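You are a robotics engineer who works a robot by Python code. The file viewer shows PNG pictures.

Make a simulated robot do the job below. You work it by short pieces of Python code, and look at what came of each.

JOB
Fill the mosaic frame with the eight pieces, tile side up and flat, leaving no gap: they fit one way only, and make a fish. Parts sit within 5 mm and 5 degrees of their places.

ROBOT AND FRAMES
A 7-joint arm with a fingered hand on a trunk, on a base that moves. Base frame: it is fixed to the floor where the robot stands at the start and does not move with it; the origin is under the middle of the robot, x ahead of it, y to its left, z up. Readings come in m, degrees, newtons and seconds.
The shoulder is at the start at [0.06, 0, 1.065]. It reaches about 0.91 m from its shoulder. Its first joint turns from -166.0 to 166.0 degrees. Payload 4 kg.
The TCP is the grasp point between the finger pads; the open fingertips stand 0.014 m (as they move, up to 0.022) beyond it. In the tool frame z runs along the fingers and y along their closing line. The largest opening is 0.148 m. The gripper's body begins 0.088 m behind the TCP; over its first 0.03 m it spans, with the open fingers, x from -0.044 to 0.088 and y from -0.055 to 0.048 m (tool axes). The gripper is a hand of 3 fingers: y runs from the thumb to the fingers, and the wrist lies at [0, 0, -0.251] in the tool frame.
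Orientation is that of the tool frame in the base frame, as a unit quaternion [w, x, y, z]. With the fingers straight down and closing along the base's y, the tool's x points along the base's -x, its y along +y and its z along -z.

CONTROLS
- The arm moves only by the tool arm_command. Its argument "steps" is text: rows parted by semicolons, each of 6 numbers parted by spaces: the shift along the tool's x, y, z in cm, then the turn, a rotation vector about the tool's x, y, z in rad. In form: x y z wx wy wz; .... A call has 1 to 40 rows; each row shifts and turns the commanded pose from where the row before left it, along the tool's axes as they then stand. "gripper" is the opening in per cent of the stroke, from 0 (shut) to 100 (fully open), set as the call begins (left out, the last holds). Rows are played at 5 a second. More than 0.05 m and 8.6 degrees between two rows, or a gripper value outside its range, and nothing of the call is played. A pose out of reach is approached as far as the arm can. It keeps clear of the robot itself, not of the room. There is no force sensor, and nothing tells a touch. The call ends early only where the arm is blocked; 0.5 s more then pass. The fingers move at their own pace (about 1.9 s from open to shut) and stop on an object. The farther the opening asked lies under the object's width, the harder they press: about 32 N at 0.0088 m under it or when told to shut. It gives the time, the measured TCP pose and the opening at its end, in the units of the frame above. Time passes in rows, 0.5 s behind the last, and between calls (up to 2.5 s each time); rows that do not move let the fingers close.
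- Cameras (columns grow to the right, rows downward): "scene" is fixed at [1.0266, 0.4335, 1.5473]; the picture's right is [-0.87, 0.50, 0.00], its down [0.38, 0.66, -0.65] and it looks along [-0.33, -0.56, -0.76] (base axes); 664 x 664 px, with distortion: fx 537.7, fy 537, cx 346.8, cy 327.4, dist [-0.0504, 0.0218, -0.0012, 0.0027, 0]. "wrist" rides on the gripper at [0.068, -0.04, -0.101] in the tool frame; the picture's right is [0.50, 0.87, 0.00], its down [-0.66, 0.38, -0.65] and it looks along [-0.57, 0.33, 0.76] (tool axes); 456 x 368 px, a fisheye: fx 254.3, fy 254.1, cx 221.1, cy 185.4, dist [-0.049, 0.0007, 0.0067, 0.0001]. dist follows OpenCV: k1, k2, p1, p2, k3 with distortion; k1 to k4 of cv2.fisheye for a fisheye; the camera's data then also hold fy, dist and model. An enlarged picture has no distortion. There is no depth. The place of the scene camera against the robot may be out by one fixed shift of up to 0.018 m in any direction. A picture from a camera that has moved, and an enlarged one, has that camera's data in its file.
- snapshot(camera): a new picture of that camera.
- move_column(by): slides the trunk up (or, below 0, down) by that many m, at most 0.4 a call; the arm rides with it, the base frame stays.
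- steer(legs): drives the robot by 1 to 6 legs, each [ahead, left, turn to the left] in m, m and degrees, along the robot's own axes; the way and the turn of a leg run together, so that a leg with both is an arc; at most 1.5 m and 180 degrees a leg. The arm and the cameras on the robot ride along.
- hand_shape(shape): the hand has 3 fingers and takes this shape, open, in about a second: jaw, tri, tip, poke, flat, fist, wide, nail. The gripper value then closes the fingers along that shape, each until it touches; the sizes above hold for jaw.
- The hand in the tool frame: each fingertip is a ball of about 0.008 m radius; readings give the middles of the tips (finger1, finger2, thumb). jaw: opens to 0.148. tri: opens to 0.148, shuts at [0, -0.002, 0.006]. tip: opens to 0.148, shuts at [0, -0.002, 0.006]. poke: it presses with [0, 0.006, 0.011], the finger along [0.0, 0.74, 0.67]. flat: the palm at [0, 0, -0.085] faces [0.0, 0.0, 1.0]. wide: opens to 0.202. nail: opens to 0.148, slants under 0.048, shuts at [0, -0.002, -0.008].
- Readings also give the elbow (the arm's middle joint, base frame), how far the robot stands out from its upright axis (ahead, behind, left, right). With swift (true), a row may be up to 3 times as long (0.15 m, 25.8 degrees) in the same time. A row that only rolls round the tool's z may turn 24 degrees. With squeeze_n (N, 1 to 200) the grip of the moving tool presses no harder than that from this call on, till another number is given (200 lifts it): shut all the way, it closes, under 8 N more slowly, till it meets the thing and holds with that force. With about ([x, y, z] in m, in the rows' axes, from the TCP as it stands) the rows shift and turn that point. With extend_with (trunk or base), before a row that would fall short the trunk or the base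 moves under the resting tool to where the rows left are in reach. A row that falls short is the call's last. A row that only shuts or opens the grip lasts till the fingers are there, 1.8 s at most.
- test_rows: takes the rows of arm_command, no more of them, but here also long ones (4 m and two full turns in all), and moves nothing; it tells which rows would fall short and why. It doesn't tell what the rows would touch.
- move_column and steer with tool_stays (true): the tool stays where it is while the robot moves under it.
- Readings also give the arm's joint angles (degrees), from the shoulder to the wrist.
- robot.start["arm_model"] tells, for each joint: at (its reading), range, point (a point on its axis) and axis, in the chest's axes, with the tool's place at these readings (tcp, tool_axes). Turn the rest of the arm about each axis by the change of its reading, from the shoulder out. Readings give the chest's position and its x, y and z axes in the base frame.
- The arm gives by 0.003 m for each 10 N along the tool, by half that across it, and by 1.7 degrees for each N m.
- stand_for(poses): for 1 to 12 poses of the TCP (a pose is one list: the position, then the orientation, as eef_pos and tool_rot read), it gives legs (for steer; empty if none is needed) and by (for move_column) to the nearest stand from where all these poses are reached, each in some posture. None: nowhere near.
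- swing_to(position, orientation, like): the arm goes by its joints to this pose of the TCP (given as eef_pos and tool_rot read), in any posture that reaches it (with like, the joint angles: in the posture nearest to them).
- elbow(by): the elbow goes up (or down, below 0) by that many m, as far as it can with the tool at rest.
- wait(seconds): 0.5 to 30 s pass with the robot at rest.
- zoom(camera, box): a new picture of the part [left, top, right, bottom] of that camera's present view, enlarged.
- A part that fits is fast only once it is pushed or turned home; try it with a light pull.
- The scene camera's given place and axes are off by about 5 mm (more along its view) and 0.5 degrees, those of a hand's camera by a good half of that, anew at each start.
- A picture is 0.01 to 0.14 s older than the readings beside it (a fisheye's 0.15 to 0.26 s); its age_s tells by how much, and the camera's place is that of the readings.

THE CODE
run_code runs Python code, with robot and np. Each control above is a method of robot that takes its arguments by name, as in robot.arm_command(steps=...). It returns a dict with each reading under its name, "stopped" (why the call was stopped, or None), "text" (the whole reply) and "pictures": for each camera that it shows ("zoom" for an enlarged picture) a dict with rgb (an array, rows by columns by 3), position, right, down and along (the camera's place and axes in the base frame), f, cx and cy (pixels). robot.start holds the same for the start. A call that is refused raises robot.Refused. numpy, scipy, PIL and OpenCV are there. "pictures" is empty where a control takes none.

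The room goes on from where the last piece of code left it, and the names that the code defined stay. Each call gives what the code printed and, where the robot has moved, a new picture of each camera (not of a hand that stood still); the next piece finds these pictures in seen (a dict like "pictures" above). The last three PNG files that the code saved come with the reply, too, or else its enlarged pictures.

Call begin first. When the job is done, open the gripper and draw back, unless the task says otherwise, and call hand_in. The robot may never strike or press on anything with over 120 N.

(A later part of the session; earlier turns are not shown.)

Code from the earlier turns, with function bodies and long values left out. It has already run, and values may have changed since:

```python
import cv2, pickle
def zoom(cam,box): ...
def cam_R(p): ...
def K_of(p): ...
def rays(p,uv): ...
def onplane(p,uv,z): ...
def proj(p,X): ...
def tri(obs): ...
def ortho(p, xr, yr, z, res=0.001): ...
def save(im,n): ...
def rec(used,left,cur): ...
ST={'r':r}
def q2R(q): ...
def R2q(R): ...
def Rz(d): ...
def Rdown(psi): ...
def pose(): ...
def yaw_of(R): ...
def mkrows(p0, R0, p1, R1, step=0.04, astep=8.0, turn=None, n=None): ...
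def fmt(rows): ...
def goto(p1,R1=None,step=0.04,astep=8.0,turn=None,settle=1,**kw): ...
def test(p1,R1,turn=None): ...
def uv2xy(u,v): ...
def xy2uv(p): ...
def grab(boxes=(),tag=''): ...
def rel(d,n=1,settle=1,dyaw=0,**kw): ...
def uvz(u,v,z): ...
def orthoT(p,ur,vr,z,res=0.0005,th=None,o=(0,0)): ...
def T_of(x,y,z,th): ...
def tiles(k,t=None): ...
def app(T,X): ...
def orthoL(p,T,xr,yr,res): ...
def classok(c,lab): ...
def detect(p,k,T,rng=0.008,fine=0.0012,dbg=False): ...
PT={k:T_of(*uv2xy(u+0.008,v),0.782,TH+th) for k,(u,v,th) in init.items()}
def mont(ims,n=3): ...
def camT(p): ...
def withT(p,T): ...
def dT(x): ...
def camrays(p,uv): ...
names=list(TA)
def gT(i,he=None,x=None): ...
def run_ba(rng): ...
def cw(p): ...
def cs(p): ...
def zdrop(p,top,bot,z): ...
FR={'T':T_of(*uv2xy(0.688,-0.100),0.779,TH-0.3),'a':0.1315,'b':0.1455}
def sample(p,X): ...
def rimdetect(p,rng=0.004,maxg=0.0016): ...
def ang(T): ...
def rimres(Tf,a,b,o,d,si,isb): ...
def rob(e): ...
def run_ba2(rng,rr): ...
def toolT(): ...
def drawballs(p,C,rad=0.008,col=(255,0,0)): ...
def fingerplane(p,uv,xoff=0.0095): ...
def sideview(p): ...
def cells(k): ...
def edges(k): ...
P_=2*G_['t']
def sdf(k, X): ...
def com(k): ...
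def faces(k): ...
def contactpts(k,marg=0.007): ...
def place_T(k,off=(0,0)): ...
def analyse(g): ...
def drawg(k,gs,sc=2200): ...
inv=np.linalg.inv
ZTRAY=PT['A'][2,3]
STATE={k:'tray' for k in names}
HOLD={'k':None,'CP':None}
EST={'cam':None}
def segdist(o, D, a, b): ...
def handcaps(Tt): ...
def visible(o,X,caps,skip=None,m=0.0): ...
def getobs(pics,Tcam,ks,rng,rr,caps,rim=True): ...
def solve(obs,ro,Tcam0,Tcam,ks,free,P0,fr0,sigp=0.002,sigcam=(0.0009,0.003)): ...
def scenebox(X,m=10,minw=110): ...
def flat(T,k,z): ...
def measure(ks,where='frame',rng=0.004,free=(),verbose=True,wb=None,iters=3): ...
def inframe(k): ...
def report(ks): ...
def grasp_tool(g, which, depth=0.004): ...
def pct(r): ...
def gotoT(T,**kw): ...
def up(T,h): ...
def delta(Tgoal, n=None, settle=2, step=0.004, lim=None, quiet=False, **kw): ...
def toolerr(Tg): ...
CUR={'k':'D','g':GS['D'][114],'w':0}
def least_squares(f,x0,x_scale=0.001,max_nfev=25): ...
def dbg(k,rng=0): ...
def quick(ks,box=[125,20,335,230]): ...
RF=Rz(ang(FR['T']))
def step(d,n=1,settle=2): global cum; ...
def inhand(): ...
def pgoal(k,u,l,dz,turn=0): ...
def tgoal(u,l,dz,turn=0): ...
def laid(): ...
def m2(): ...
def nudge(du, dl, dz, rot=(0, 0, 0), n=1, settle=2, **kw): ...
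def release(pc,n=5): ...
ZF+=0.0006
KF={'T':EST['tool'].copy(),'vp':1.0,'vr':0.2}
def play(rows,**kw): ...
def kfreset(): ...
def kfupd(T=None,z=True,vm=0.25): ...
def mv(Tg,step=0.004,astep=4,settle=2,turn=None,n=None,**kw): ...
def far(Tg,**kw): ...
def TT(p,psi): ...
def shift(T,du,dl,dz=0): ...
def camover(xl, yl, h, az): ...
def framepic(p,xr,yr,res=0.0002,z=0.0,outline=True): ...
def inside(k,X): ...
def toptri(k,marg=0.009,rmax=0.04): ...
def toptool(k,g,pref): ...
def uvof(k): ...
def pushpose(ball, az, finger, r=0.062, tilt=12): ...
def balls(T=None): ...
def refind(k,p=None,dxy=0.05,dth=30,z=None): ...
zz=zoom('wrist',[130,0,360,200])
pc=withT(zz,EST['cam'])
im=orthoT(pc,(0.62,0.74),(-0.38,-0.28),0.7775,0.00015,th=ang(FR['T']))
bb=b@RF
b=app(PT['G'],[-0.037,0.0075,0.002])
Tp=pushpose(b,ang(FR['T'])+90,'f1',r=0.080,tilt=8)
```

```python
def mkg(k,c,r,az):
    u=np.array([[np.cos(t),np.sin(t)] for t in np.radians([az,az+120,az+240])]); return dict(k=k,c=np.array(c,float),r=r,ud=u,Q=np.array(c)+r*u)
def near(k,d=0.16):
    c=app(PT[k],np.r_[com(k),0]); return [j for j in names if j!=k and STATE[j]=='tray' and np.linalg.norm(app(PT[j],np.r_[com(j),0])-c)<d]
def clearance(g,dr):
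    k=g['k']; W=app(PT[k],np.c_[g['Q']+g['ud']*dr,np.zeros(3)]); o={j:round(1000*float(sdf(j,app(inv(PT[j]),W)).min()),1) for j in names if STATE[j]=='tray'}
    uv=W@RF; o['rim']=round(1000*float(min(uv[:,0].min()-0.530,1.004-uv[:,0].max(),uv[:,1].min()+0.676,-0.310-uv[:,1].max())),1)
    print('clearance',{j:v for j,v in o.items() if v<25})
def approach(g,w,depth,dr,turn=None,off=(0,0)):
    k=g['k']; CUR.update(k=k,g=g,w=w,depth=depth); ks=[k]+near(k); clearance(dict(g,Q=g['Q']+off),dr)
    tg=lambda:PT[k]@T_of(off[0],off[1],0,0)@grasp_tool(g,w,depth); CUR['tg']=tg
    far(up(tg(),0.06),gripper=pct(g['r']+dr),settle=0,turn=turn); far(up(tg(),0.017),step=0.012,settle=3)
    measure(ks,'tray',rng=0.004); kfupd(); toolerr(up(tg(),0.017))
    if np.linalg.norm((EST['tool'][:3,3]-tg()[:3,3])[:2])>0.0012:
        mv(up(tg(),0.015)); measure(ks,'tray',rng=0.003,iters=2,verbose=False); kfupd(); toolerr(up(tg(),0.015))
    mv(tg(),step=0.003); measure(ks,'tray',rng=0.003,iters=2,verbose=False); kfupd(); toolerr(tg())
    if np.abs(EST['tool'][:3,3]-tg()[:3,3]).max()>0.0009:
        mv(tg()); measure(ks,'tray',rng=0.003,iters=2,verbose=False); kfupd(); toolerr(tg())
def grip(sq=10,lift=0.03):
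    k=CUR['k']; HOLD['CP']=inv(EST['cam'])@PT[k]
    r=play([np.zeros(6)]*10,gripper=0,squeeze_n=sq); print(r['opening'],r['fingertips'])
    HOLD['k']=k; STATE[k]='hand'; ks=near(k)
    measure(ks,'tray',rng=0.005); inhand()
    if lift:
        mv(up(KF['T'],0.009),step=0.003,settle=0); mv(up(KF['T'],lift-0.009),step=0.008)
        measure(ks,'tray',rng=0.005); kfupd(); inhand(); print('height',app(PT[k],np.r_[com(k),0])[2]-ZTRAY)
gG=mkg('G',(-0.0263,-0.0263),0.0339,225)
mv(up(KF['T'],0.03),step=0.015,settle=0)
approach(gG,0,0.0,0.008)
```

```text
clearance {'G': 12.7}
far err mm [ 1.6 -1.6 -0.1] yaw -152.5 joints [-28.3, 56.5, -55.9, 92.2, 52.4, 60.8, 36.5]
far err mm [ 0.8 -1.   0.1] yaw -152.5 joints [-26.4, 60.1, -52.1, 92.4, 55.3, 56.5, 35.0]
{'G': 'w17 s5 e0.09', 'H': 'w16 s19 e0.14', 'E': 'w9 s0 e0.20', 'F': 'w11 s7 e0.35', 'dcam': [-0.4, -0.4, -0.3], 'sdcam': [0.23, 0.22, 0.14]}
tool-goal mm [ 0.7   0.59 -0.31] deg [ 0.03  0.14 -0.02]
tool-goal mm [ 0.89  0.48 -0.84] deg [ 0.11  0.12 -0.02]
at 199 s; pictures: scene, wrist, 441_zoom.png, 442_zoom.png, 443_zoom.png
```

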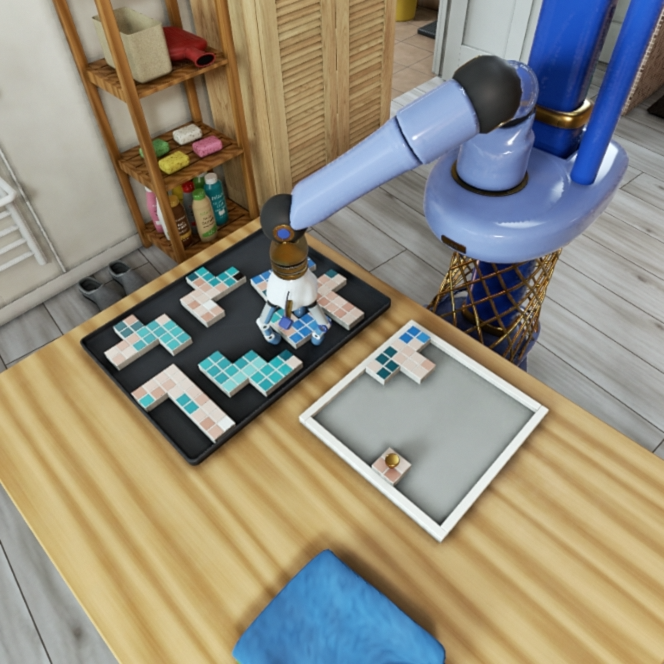

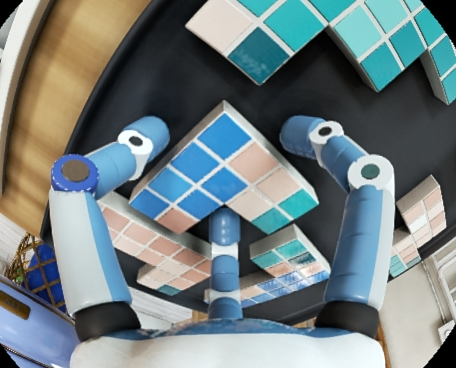

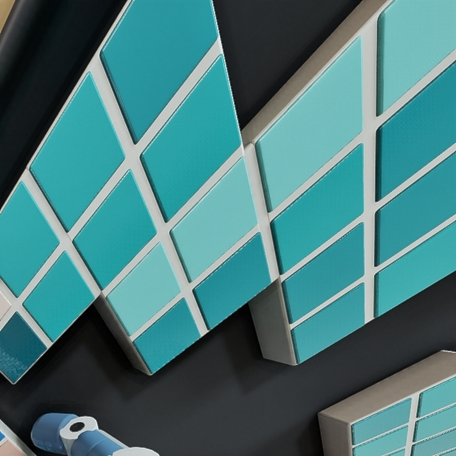

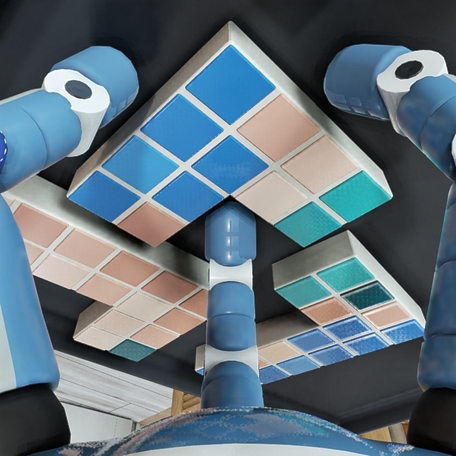

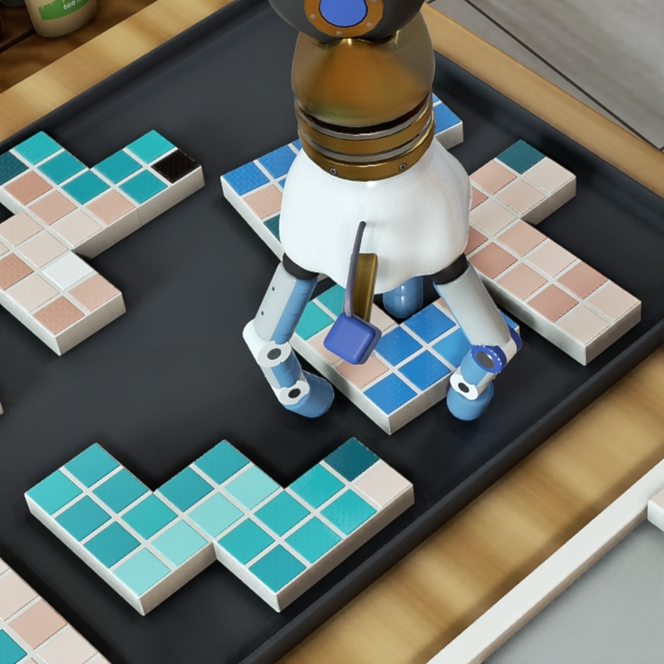

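```python
mv(up(CUR['tg'](),0.0005)); measure(['G','H'],'tray',rng=0.003,iters=2,verbose=False); kfupd(); toolerr(CUR['tg']())
grip(10)
```

```text
tool-goal mm [ 0.06 -0.1   0.21] deg [ 0.05  0.11 -0.01]
0.051 [[0.0283, 0.0157, 0.0064], [-0.029, 0.0158, 0.0062], [-0.0004, -0.0334, 0.0053]]
{'H': 'w13 s5 e0.09', 'E': 'w9 s0 e0.29', 'F': 'w10 s7 e0.22', 'G': 'w8 s2 e0.08', 'dcam': [-1.9, 0.0, -0.8], 'sdcam': [0.23, 0.21, 0.16]}
in hand: shift mm [ 0.2 -0.2] rot deg [-0.26  0.09 -0.43] tip depth [ 0.8  0.5 -0.6] tip gap [5.5 5.9 6.2] open 0.051
{'H': 'w17 s1 e0.10', 'E': 'w10 s1 e0.15', 'F': 'w6 s6 e0.23', 'G': 'w8 s2 e0.08', 'dcam': [-1.0, -1.4, -0.8], 'sdcam': [0.27, 0.24, 0.23]}
in hand: shift mm [-0.  -0.2] rot deg [-0.33 -0.18 -0.11] tip depth [ 0.5  0.5 -0.7] tip gap [5.7 5.9 6.3] open 0.0513
height 0.02965644370721987
at 205 s; pictures: scene, wrist, 461_zoom.png, 462_zoom.png, 463_zoom.png
```

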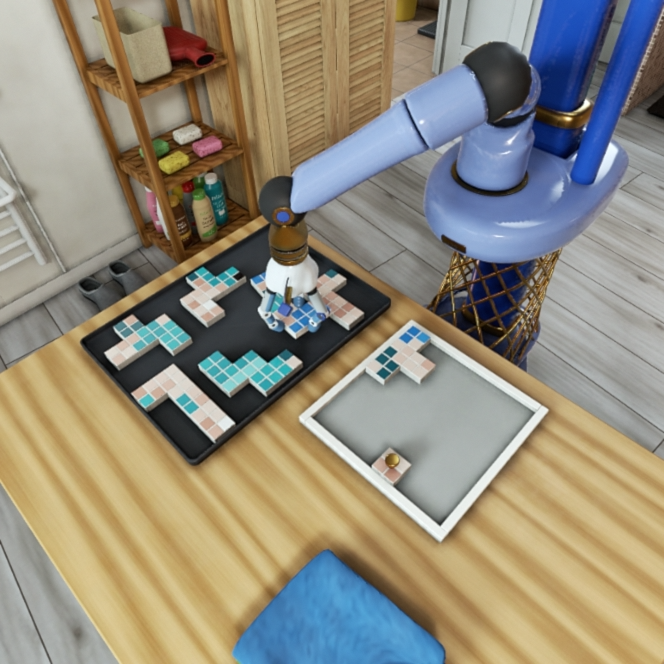

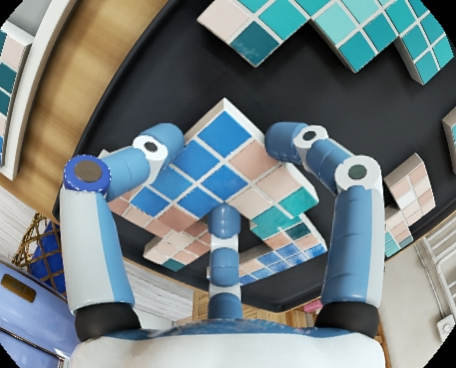

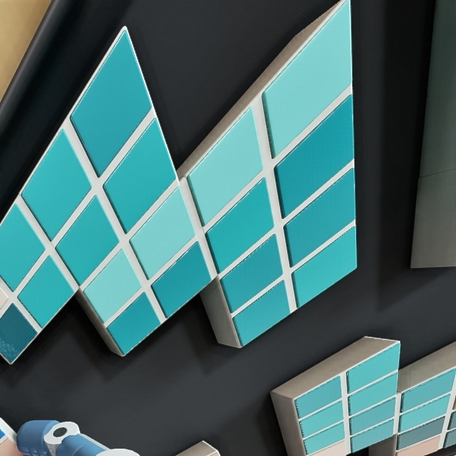

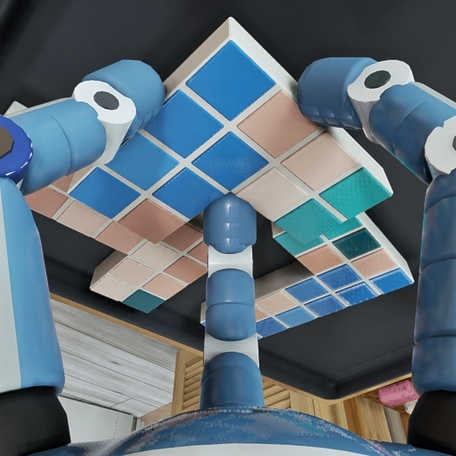

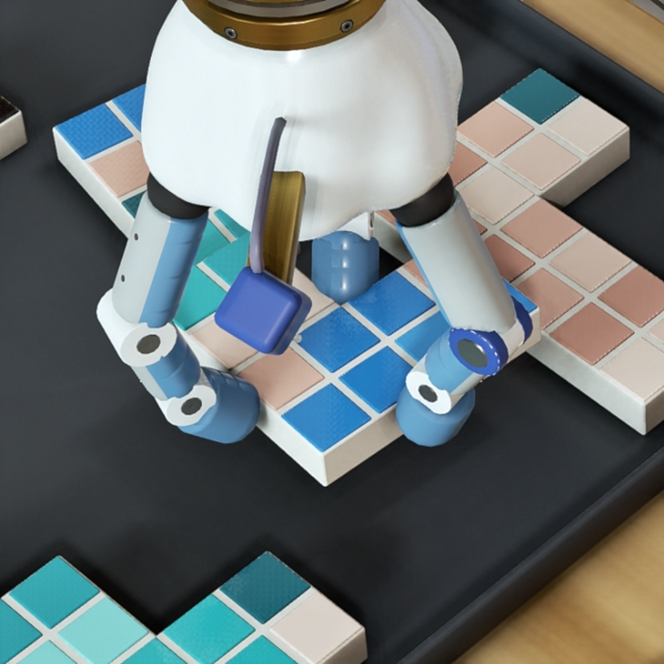

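```python
WB=[[125,20,330,225],[30,0,190,160],[260,0,420,160],[100,100,345,345]]
def ms(v=False,z=True,rng=0.003,iters=2):
    measure(laid(),rng=rng,iters=iters,verbose=v); kfupd(z=z); report([HOLD['k']])
mv(up(KF['T'],0.05),step=0.02,settle=0)
r=robot.elbow(by=0.08); ST['r']=r; print(r['joint angles'],r['elbow'])
far(tgoal(2,52,70),step=0.025,settle=0); far(tgoal(2,52,20),step=0.012,settle=3)
ms(True,rng=0.005,iters=3); inhand(); report(laid())
```

```text
[-3.1, 40.6, -15.4, 91.3, 13.1, 49.8, 62.6] [0.5177, -0.1867, 1.298]
far err mm [-1.5 -1.9  1.6] yaw -58.9 joints [-25.4, 33.4, 8.6, 104.9, -6.3, 42.2, 23.4]
far err mm [ 0.9 -0.   1.6] yaw -59.1 joints [-24.8, 39.8, 9.0, 105.0, -8.9, 36.0, 25.2]
{'D': 'w11 s14 e0.29', 'G': 'w12 s14 e0.15', 'rim': 'w[0, 15, 18, 0] s120 e0.20', 'dcam': [1.0, -1.6, -0.4], 'sdcam': [0.28, 0.31, 0.15]}
G up 3.71 left 51.72 turn -0.18 | dz 20.88 tilt 1.77 1.08
in hand: shift mm [-0.4  0.2] rot deg [ 0.33  1.6  -0.05] tip depth [-0.9 -0.8 -0.6] tip gap [5.2 5.4 6.7] open 0.05
D up -0.92 left -0.62 turn 0.17 | dz -0.00 tilt -0.00 -0.00
at 212 s; pictures: scene, wrist, 472_zoom.png, 473_zoom.png, 474_zoom.png
```

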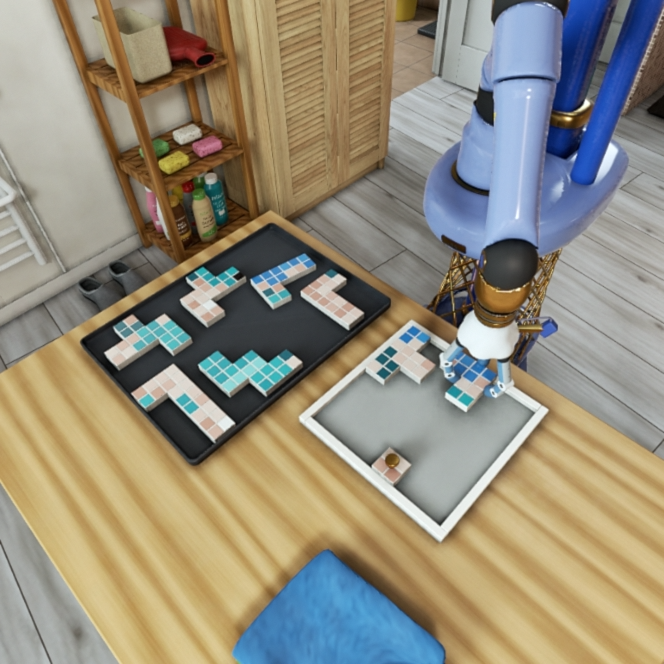

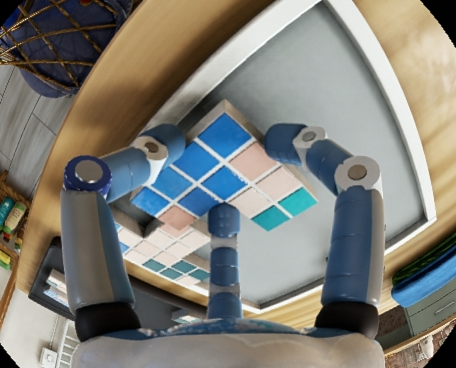

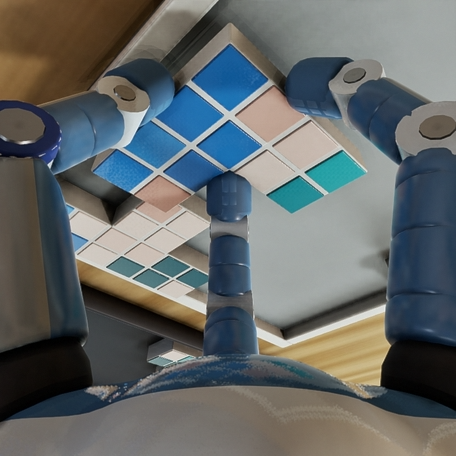

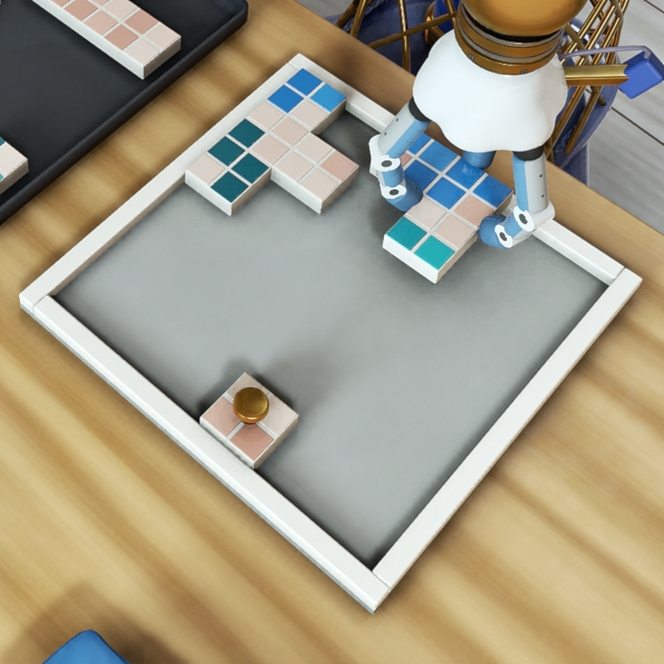

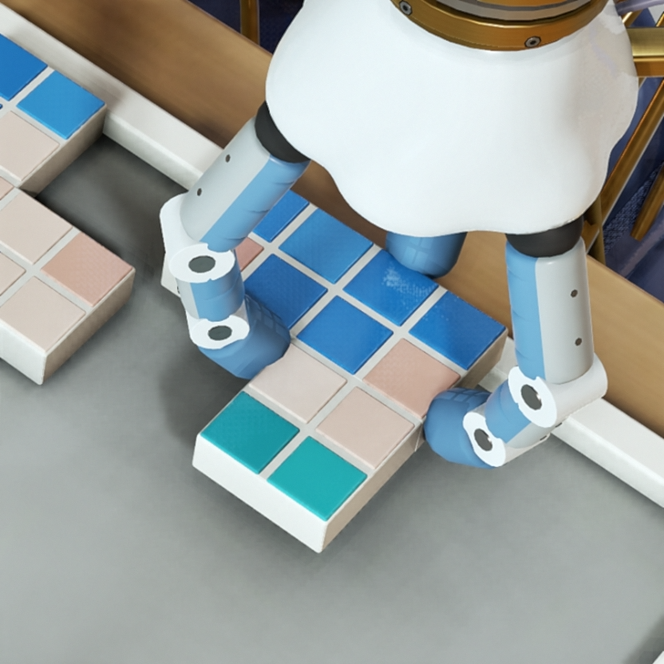

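```python
FR['a']=0.13248
mv(tgoal(1.5,50,12),step=0.003,settle=1); ms()
mv(tgoal(1.0,50,5.0),step=0.003); ms(z=False); inhand()
```

```text
G up 1.35 left 50.61 turn -0.09 | dz 11.56 tilt -0.08 -0.02
G up -0.04 left 48.96 turn -0.09 | dz 4.95 tilt -0.42 -0.05
in hand: shift mm [-0.5  0.3] rot deg [ 0.35  1.6  -0.04] tip depth [-1.  -0.9 -0.7] tip gap [5.3 5.4 6.8] open 0.05
at 215 s; pictures: scene, wrist, 487_zoom.png, 488_zoom.png, 489_zoom.png
```

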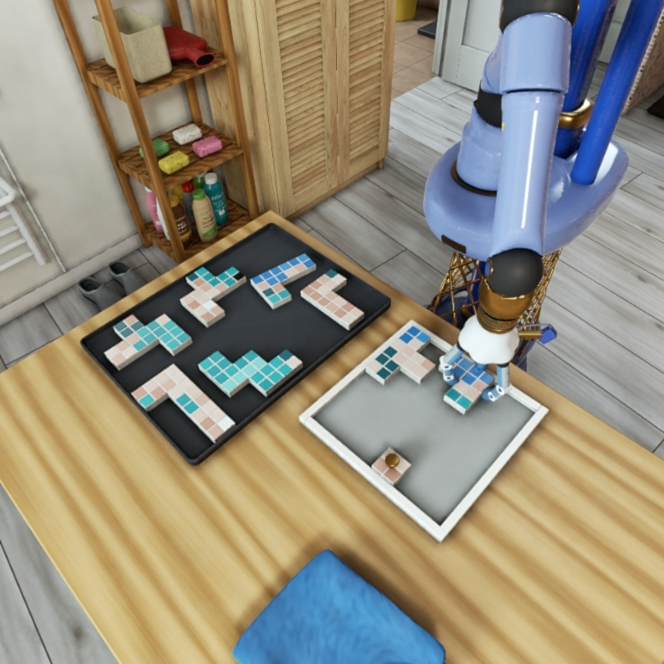

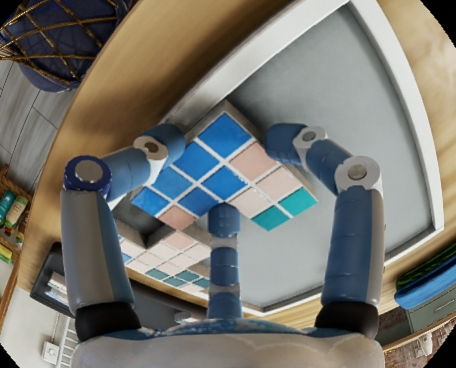

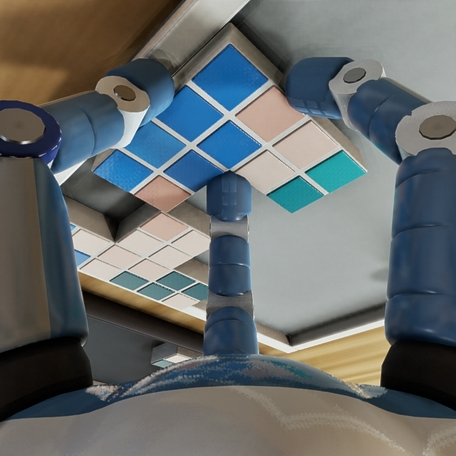

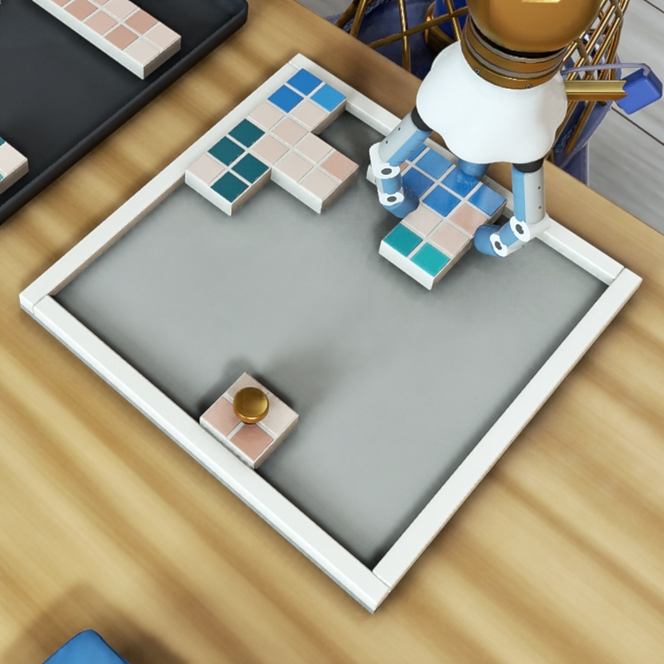

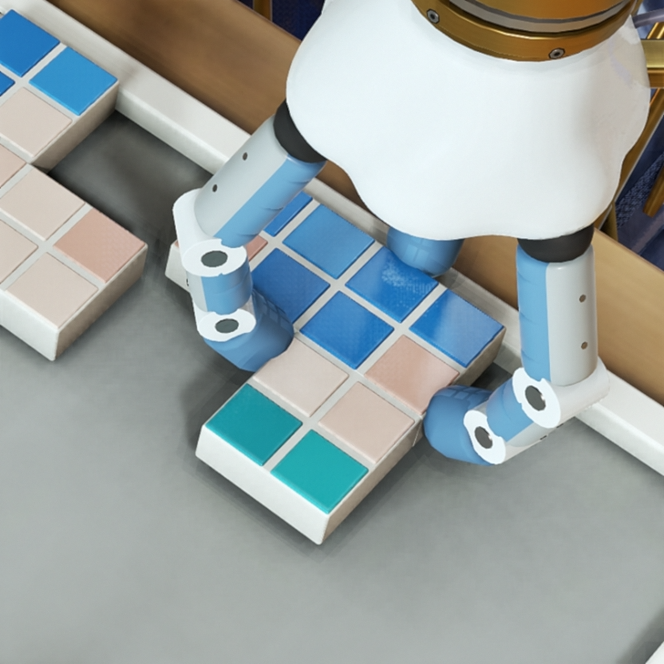

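```python
mv(tgoal(-1.0,47,5.0),step=0.002); ms(z=False)
mv(tgoal(-1.0,28,5.0),step=0.002); ms(z=False); inhand(); report(laid())
```

```text
G up -0.93 left 47.02 turn 0.07 | dz 4.77 tilt -0.36 0.22
G up 0.24 left 27.72 turn 0.37 | dz 4.53 tilt -1.31 0.47
in hand: shift mm [-0.2  1. ] rot deg [ 1.07  0.66 -0.5 ] tip depth [-0.1 -0.7 -0.6] tip gap [5.  5.2 6.5] open 0.0502
D up -0.58 left -0.41 turn 0.01 | dz -0.01 tilt 0.00 -0.00
at 218 s; pictures: scene, wrist, 502_zoom.png, 503_zoom.png, 504_zoom.png
```

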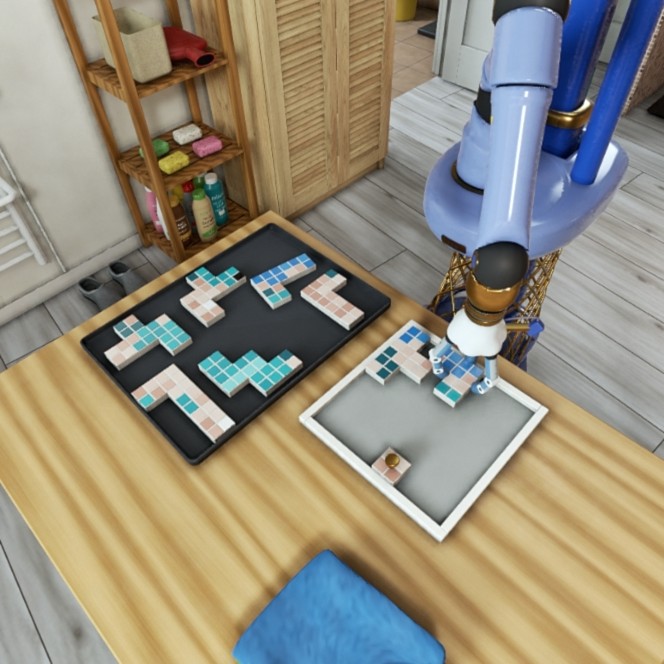

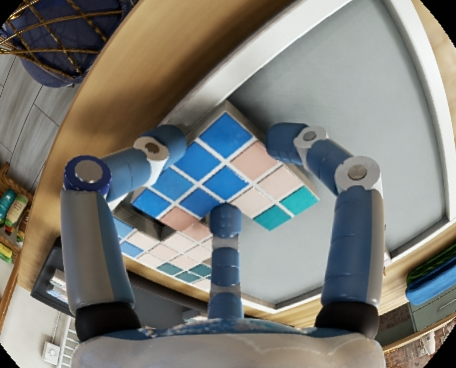

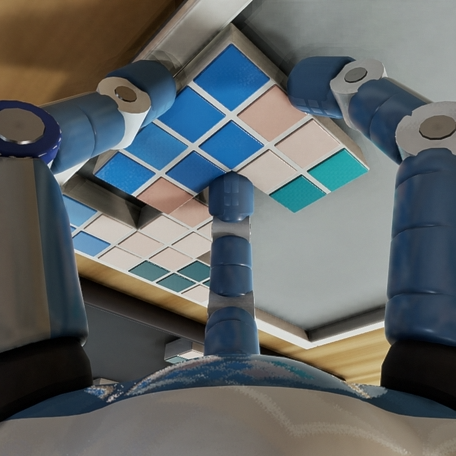

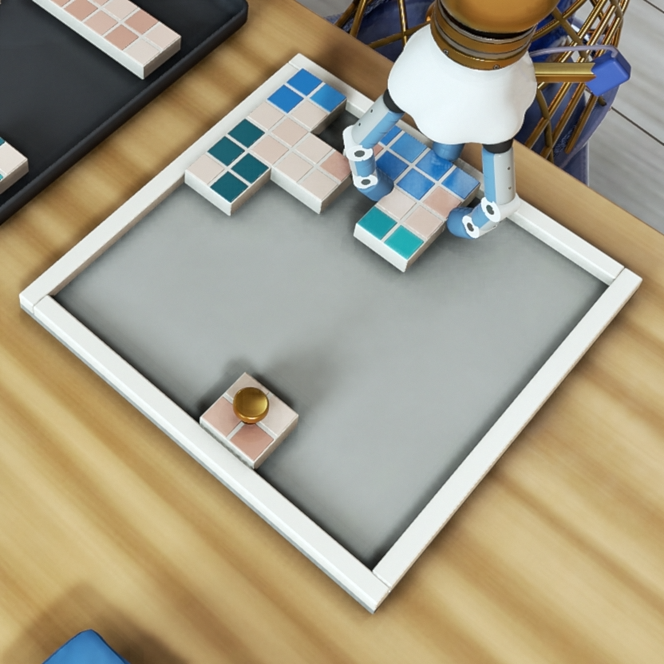

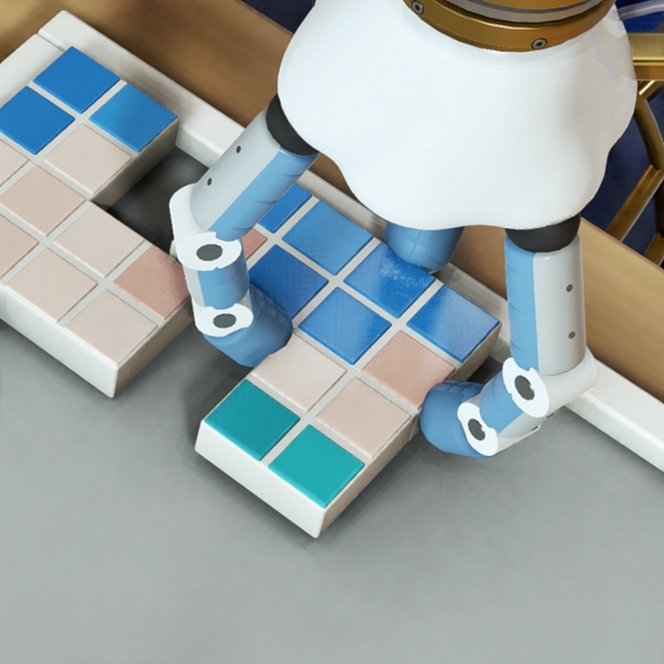

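```python
release(42); mv(up(KF['T'],0.008),step=0.004,settle=0); mv(up(KF['T'],0.022),step=0.008)
measure(laid(),free=['G']); kfupd(); report(laid())
def fpt(k,x,y,dz):
    # a point given in the frame's axes, in cells from the frame's top left corner, riding with piece k
    w=app(PT[k]@inv(place_T(k)),[3*P_-x,3*P_-y,0]); w[2]=ZF+dz; return w
b=fpt('G',6*P_-0.034,3*P_-0.013,-0.002); Tp=pushpose(b,ang(FR['T'])+90,'f1',r=0.07,tilt=10)
far(up(Tp,0.035),gripper=pct(0.07),settle=2); far(up(Tp,0.018),step=0.008)
measure(laid()); kfupd(); toolerr(up(Tp,0.018)); report(laid())
```

```text
0.0624 [[0.0334, 0.0194, 0.0041], [-0.0336, 0.0206, 0.0062], [0.0003, -0.0382, 0.0052]]
{'G': 'w15 s16 e0.19', 'D': 'w13 s19 e0.28', 'rim': 'w[0, 26, 16, 9] s130 e0.07', 'dcam': [-0.8, 0.5, -1.2], 'sdcam': [0.3, 0.31, 0.13]}
G up 0.82 left 27.44 turn -0.14 | dz -0.07 tilt -0.04 0.17
D up -0.42 left -0.43 turn -0.14 | dz 0.00 tilt -0.00 -0.00
far err mm [-1.4 -0.2 -0.4] yaw -43.4 joints [-25.3, 36.6, 7.0, 105.2, -17.6, 45.0, 15.4]
far err mm [ 0.2  0.9 -1.8] yaw -43.5 joints [-25.7, 38.9, 6.4, 105.2, -18.2, 42.8, 16.1]
{'G': 'w23 s23 e0.11', 'D': 'w28 s21 e0.24', 'rim': 'w[0, 38, 11, 27] s152 e0.10', 'dcam': [0.5, 1.2, -0.5], 'sdcam': [0.21, 0.22, 0.11]}
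tool-goal mm [ 0.19  0.98 -0.73] deg [ 0.15  0.03 -0.05]
G up 0.85 left 27.29 turn -0.17 | dz -0.00 tilt -0.00 0.00
D up -0.28 left -0.56 turn -0.07 | dz 0.01 tilt -0.00 -0.00
at 224 s; pictures: scene, wrist, 520_zoom.png, 521_zoom.png, 522_zoom.png
```

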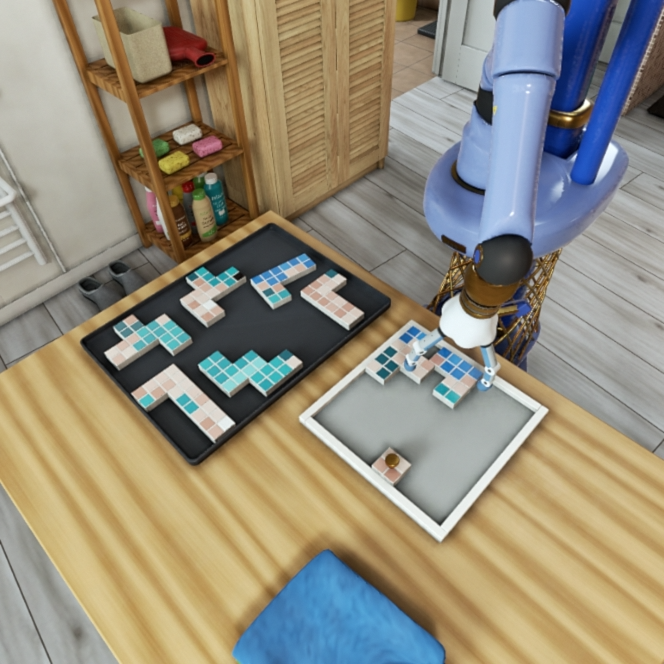

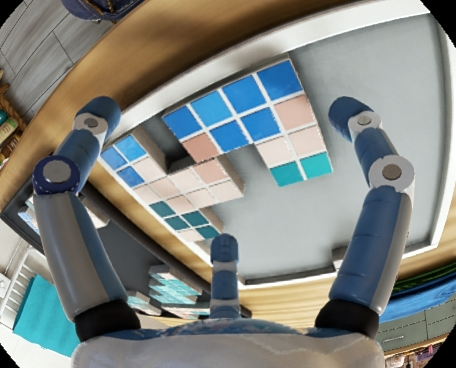

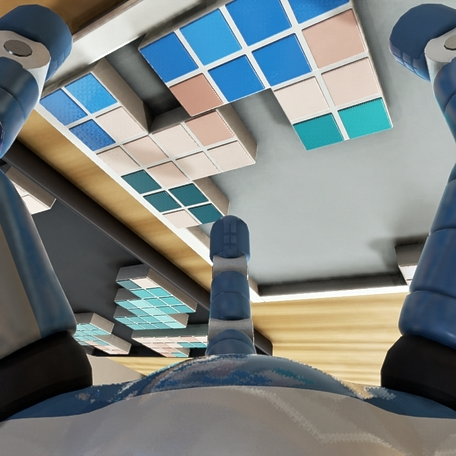

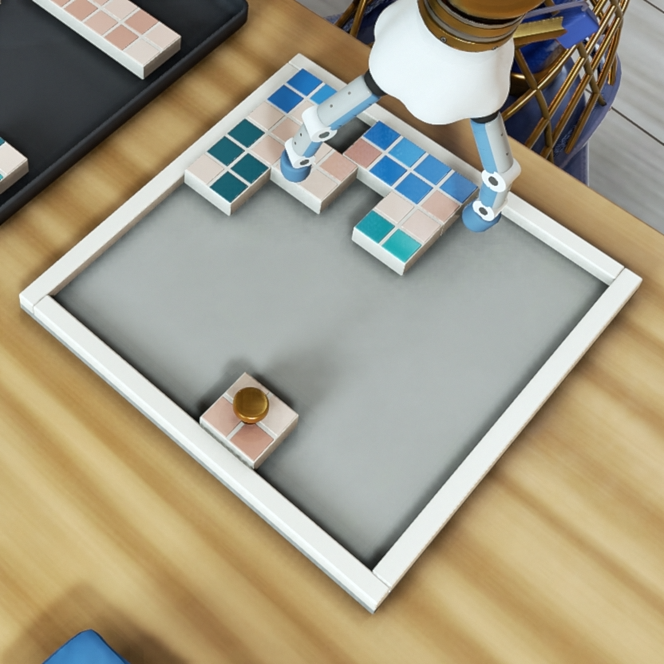

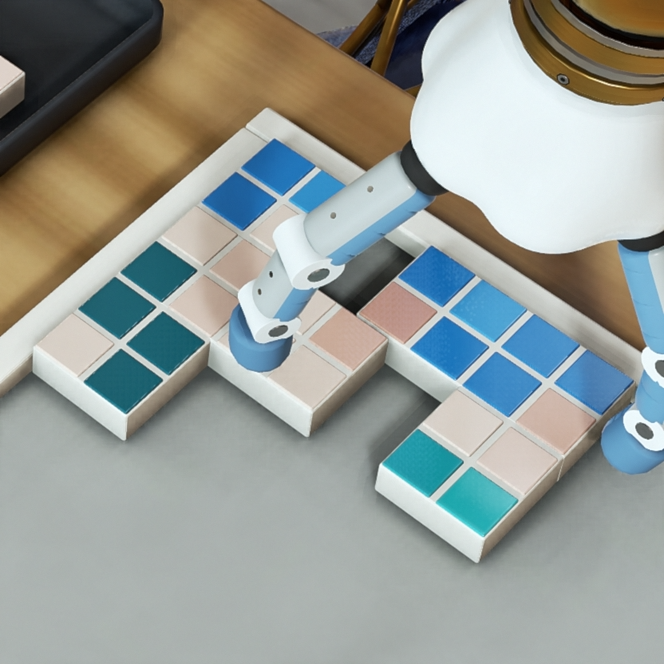

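```python
mv(Tp,step=0.005,settle=0); mv(shift(Tp,0,-5),step=0.003,settle=0); mv(shift(Tp,-2.5,-29),step=0.003)
PT['G']=shift(PT['G'],-1,-23); measure(laid(),rng=0.005); report(laid()); toolerr(shift(Tp,-2.5,-29))
```

```text
{'G': 'w20 s20 e0.12', 'D': 'w25 s14 e0.22', 'rim': 'w[0, 23, 0, 31] s137 e0.08', 'dcam': [-0.6, -0.5, -0.8], 'sdcam': [0.24, 0.24, 0.19]}
G up -0.52 left 3.70 turn 1.12 | dz -0.01 tilt 0.00 0.00
D up -0.26 left -0.58 turn 0.01 | dz 0.02 tilt -0.00 -0.00
tool-goal mm [-1.07 -0.95  1.45] deg [ 0.18 -0.   -0.04]
at 229 s; pictures: scene, wrist, 530_zoom.png, 531_zoom.png, 532_zoom.png
```

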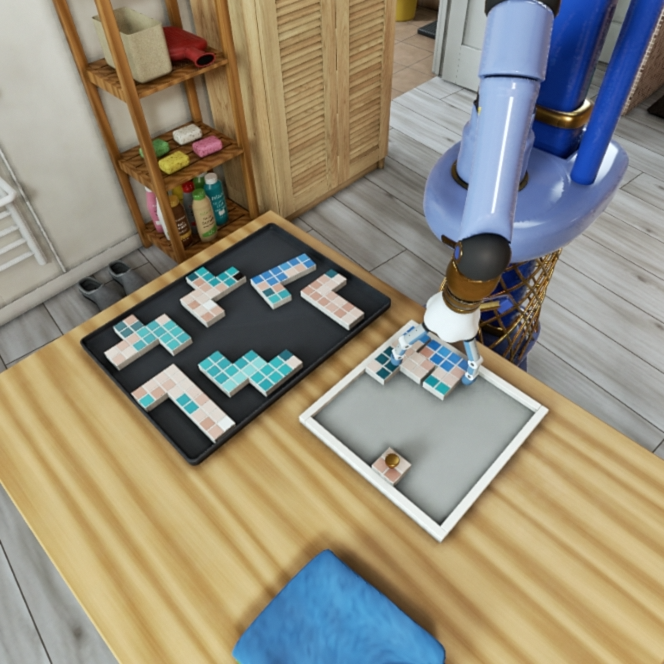

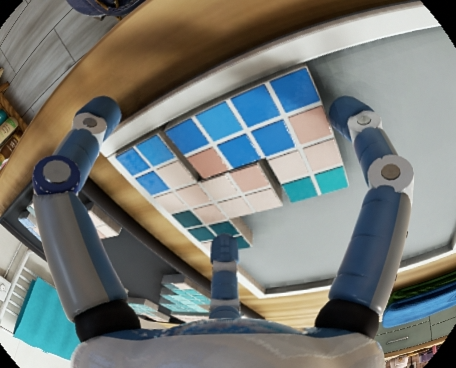

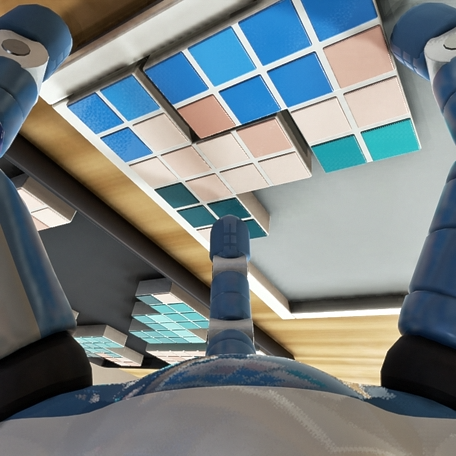

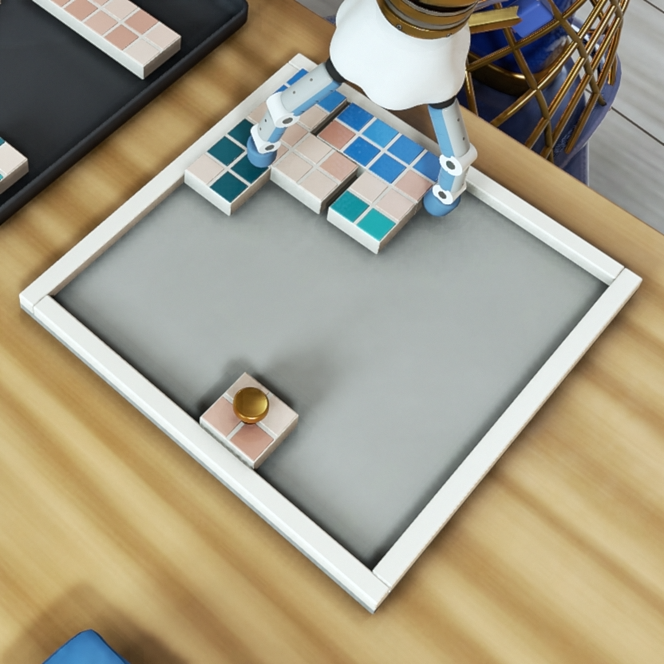

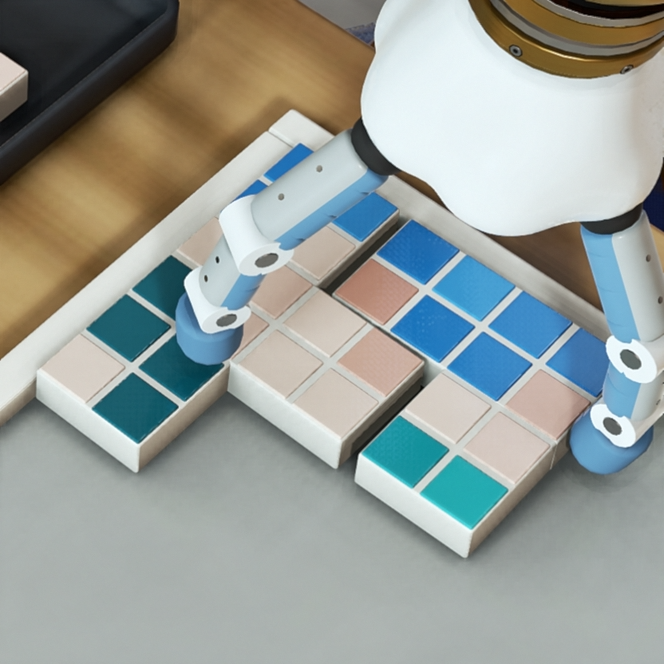

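```python
mv(shift(Tp,-2.5,-35.2),step=0.0015); PT['G']=shift(PT['G'],0,-5.5)
mv(shift(Tp,-2.5,-31),settle=0); mv(shift(Tp,-2.5,-31,30),step=0.01)
measure(laid(),rng=0.004); kfupd(); report(laid()); print(xy2uv(FR['T'][:2,3]),ang(FR['T']))
```

```text
{'G': 'w24 s21 e0.16', 'D': 'w32 s21 e0.28', 'rim': 'w[0, 33, 0, 40] s143 e0.11', 'dcam': [0.2, 0.2, 0.1], 'sdcam': [0.28, 0.28, 0.19]}
G up 0.04 left -1.00 turn 0.71 | dz -0.00 tilt -0.00 0.00
D up -0.17 left -0.59 turn 0.02 | dz 0.04 tilt -0.00 -0.00
[ 0.68809823 -0.10813645] 16.165855456129712
at 233 s; pictures: scene, wrist, 540_zoom.png, 541_zoom.png, 542_zoom.png
```

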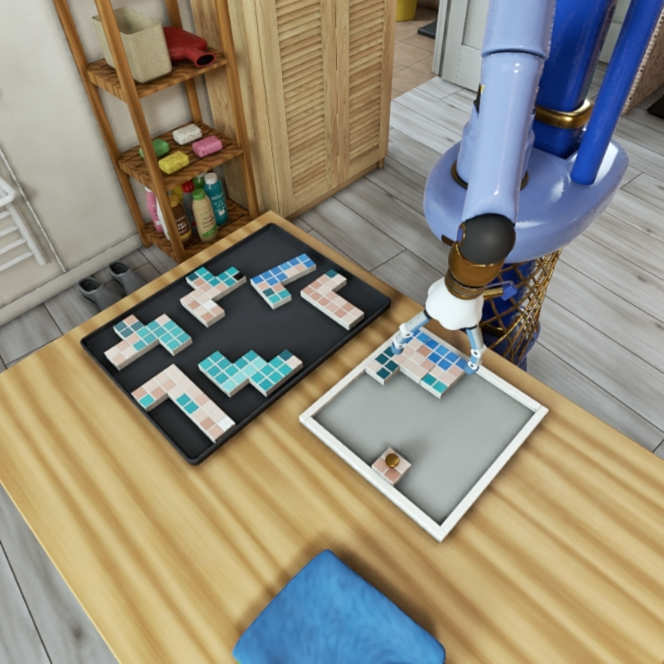

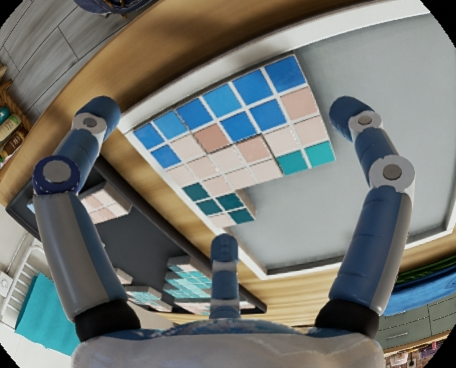

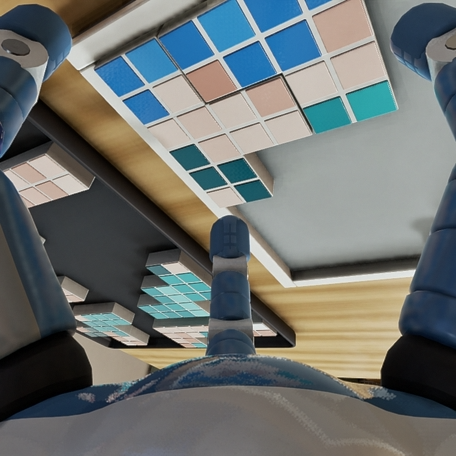

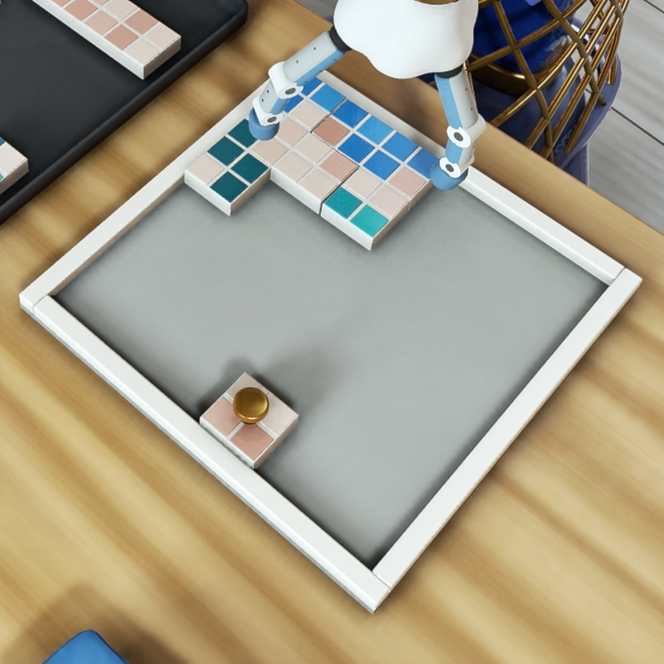

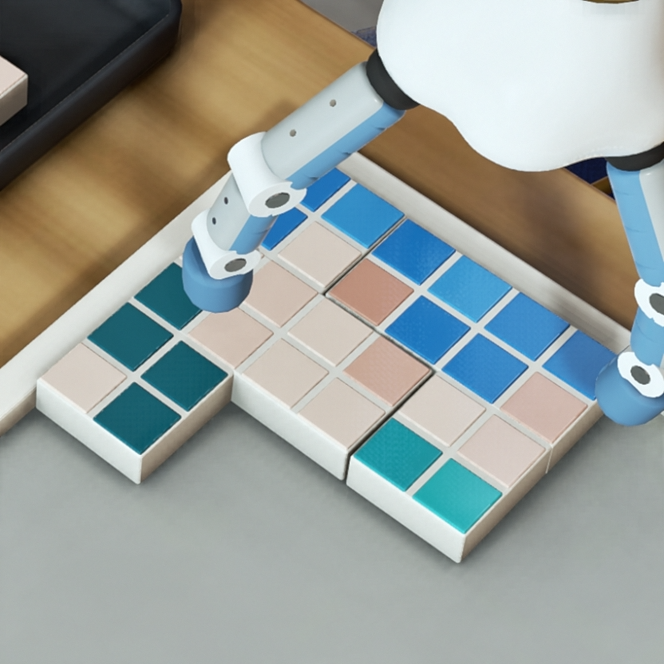

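```python
gE=mkg('E',(-0.054,-0.0752),0.0378,90)
for w in range(3): print(w,yaw_of((PT['E']@grasp_tool(gE,w))[:3,:3]),yaw_of((FR['T']@place_T('E')@grasp_tool(gE,w))[:3,:3]))
mv(up(KF['T'],0.04),step=0.02,settle=0)
approach(gE,2,0.001,0.008)
```

```text
0 65.82496340846026 -13.834144543870321
1 -174.17503659131236 106.16585545612973
2 -54.17503659798205 -133.83414454387034
clearance {'C': 17.8, 'E': 10.7}
far err mm [ 1.9 -1.2 -2.6] yaw -53.9 joints [31.2, 38.0, 6.4, 100.4, -5.6, 42.2, -40.9]
far err mm [ 1.6 -0.1 -0.7] yaw -53.9 joints [30.5, 42.8, 5.6, 100.7, -6.3, 37.0, -40.1]
{'E': 'w20 s12 e0.14', 'C': 'w8 s19 e0.26', 'F': 'w10 s12 e0.23', 'dcam': [0.1, -0.3, -0.7], 'sdcam': [0.33, 0.26, 0.19]}
tool-goal mm [ 0.93  0.99 -0.78] deg [0.02 0.08 0.15]
tool-goal mm [ 0.19 -1.29 -0.12] deg [ 0.13  0.04 -0.29]
tool-goal mm [-0.92 -0.16 -0.73] deg [ 0.03  0.1  -0.3 ]
at 240 s; pictures: scene, wrist, 561_zoom.png, 562_zoom.png, 563_zoom.png
```

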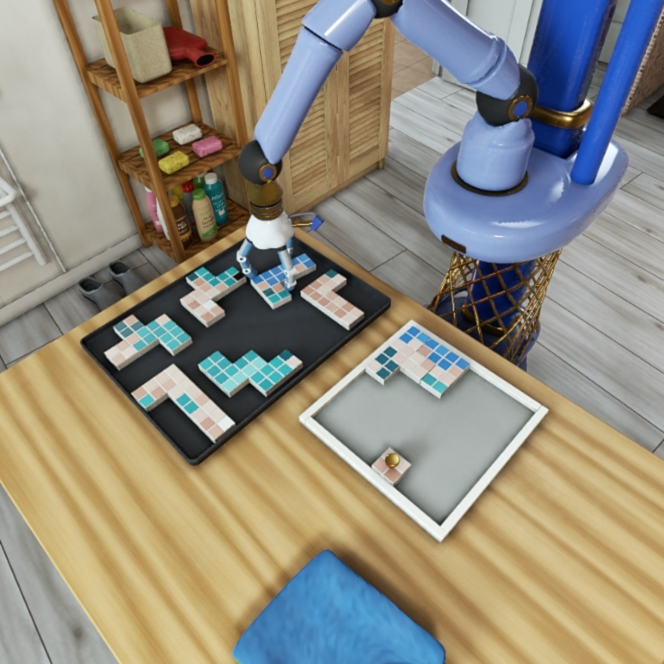

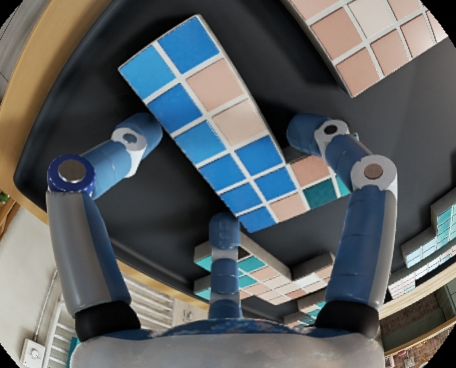

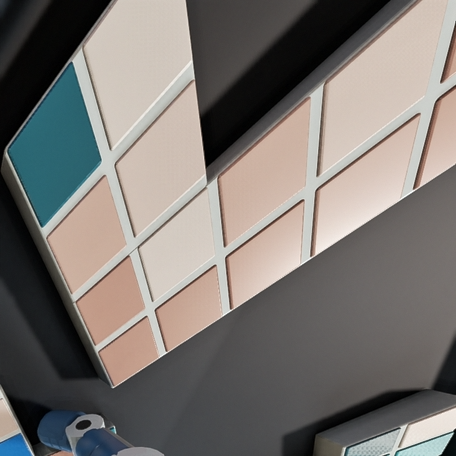

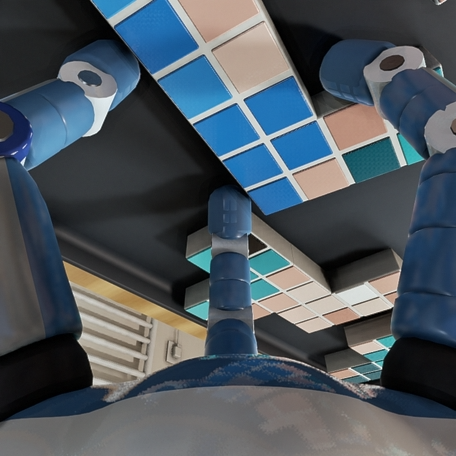

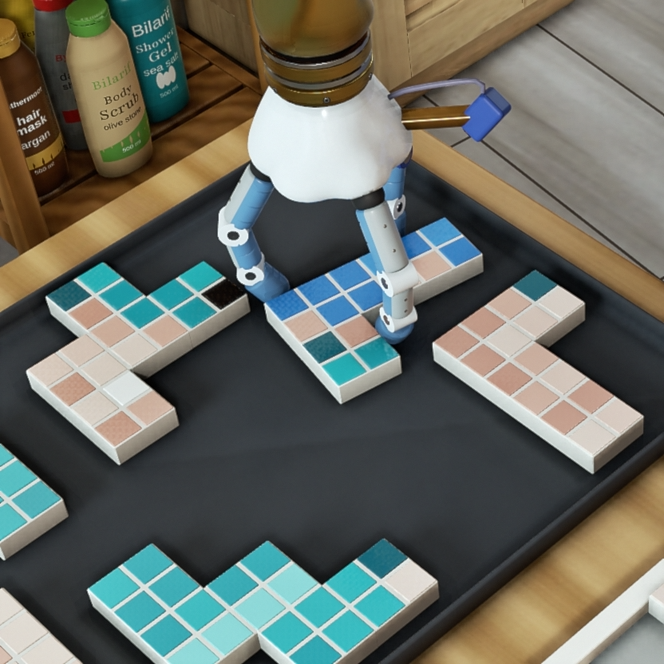

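```python
grip(12)
```

```text
0.0501 [[0.0335, 0.0191, 0.0067], [-0.023, 0.0089, 0.0034], [0.0004, -0.028, 0.0036]]
{'C': 'w8 s1 e0.20', 'F': 'w9 s6 e0.16', 'E': 'w13 s11 e0.11', 'dcam': [-0.3, -1.3, -1.2], 'sdcam': [0.34, 0.25, 0.2]}
in hand: shift mm [2.7 1.5] rot deg [ 0.33 -0.46  1.23] tip depth [ 2.5 -0.3 -0. ] tip gap [4.6 6.3 5.4] open 0.0501
{'C': 'w9 s1 e0.15', 'F': 'w12 s6 e0.16', 'E': 'w12 s11 e0.12', 'dcam': [0.2, -1.7, -0.3], 'sdcam': [0.36, 0.26, 0.23]}
in hand: shift mm [2.7 1.6] rot deg [ 1.21 -1.06  2.5 ] tip depth [ 1.  -0.7  1.5] tip gap [5.9 6.4 5.9] open 0.049
height 0.029771684162053336
at 246 s; pictures: scene, wrist, 575_zoom.png, 576_zoom.png, 577_zoom.png
```

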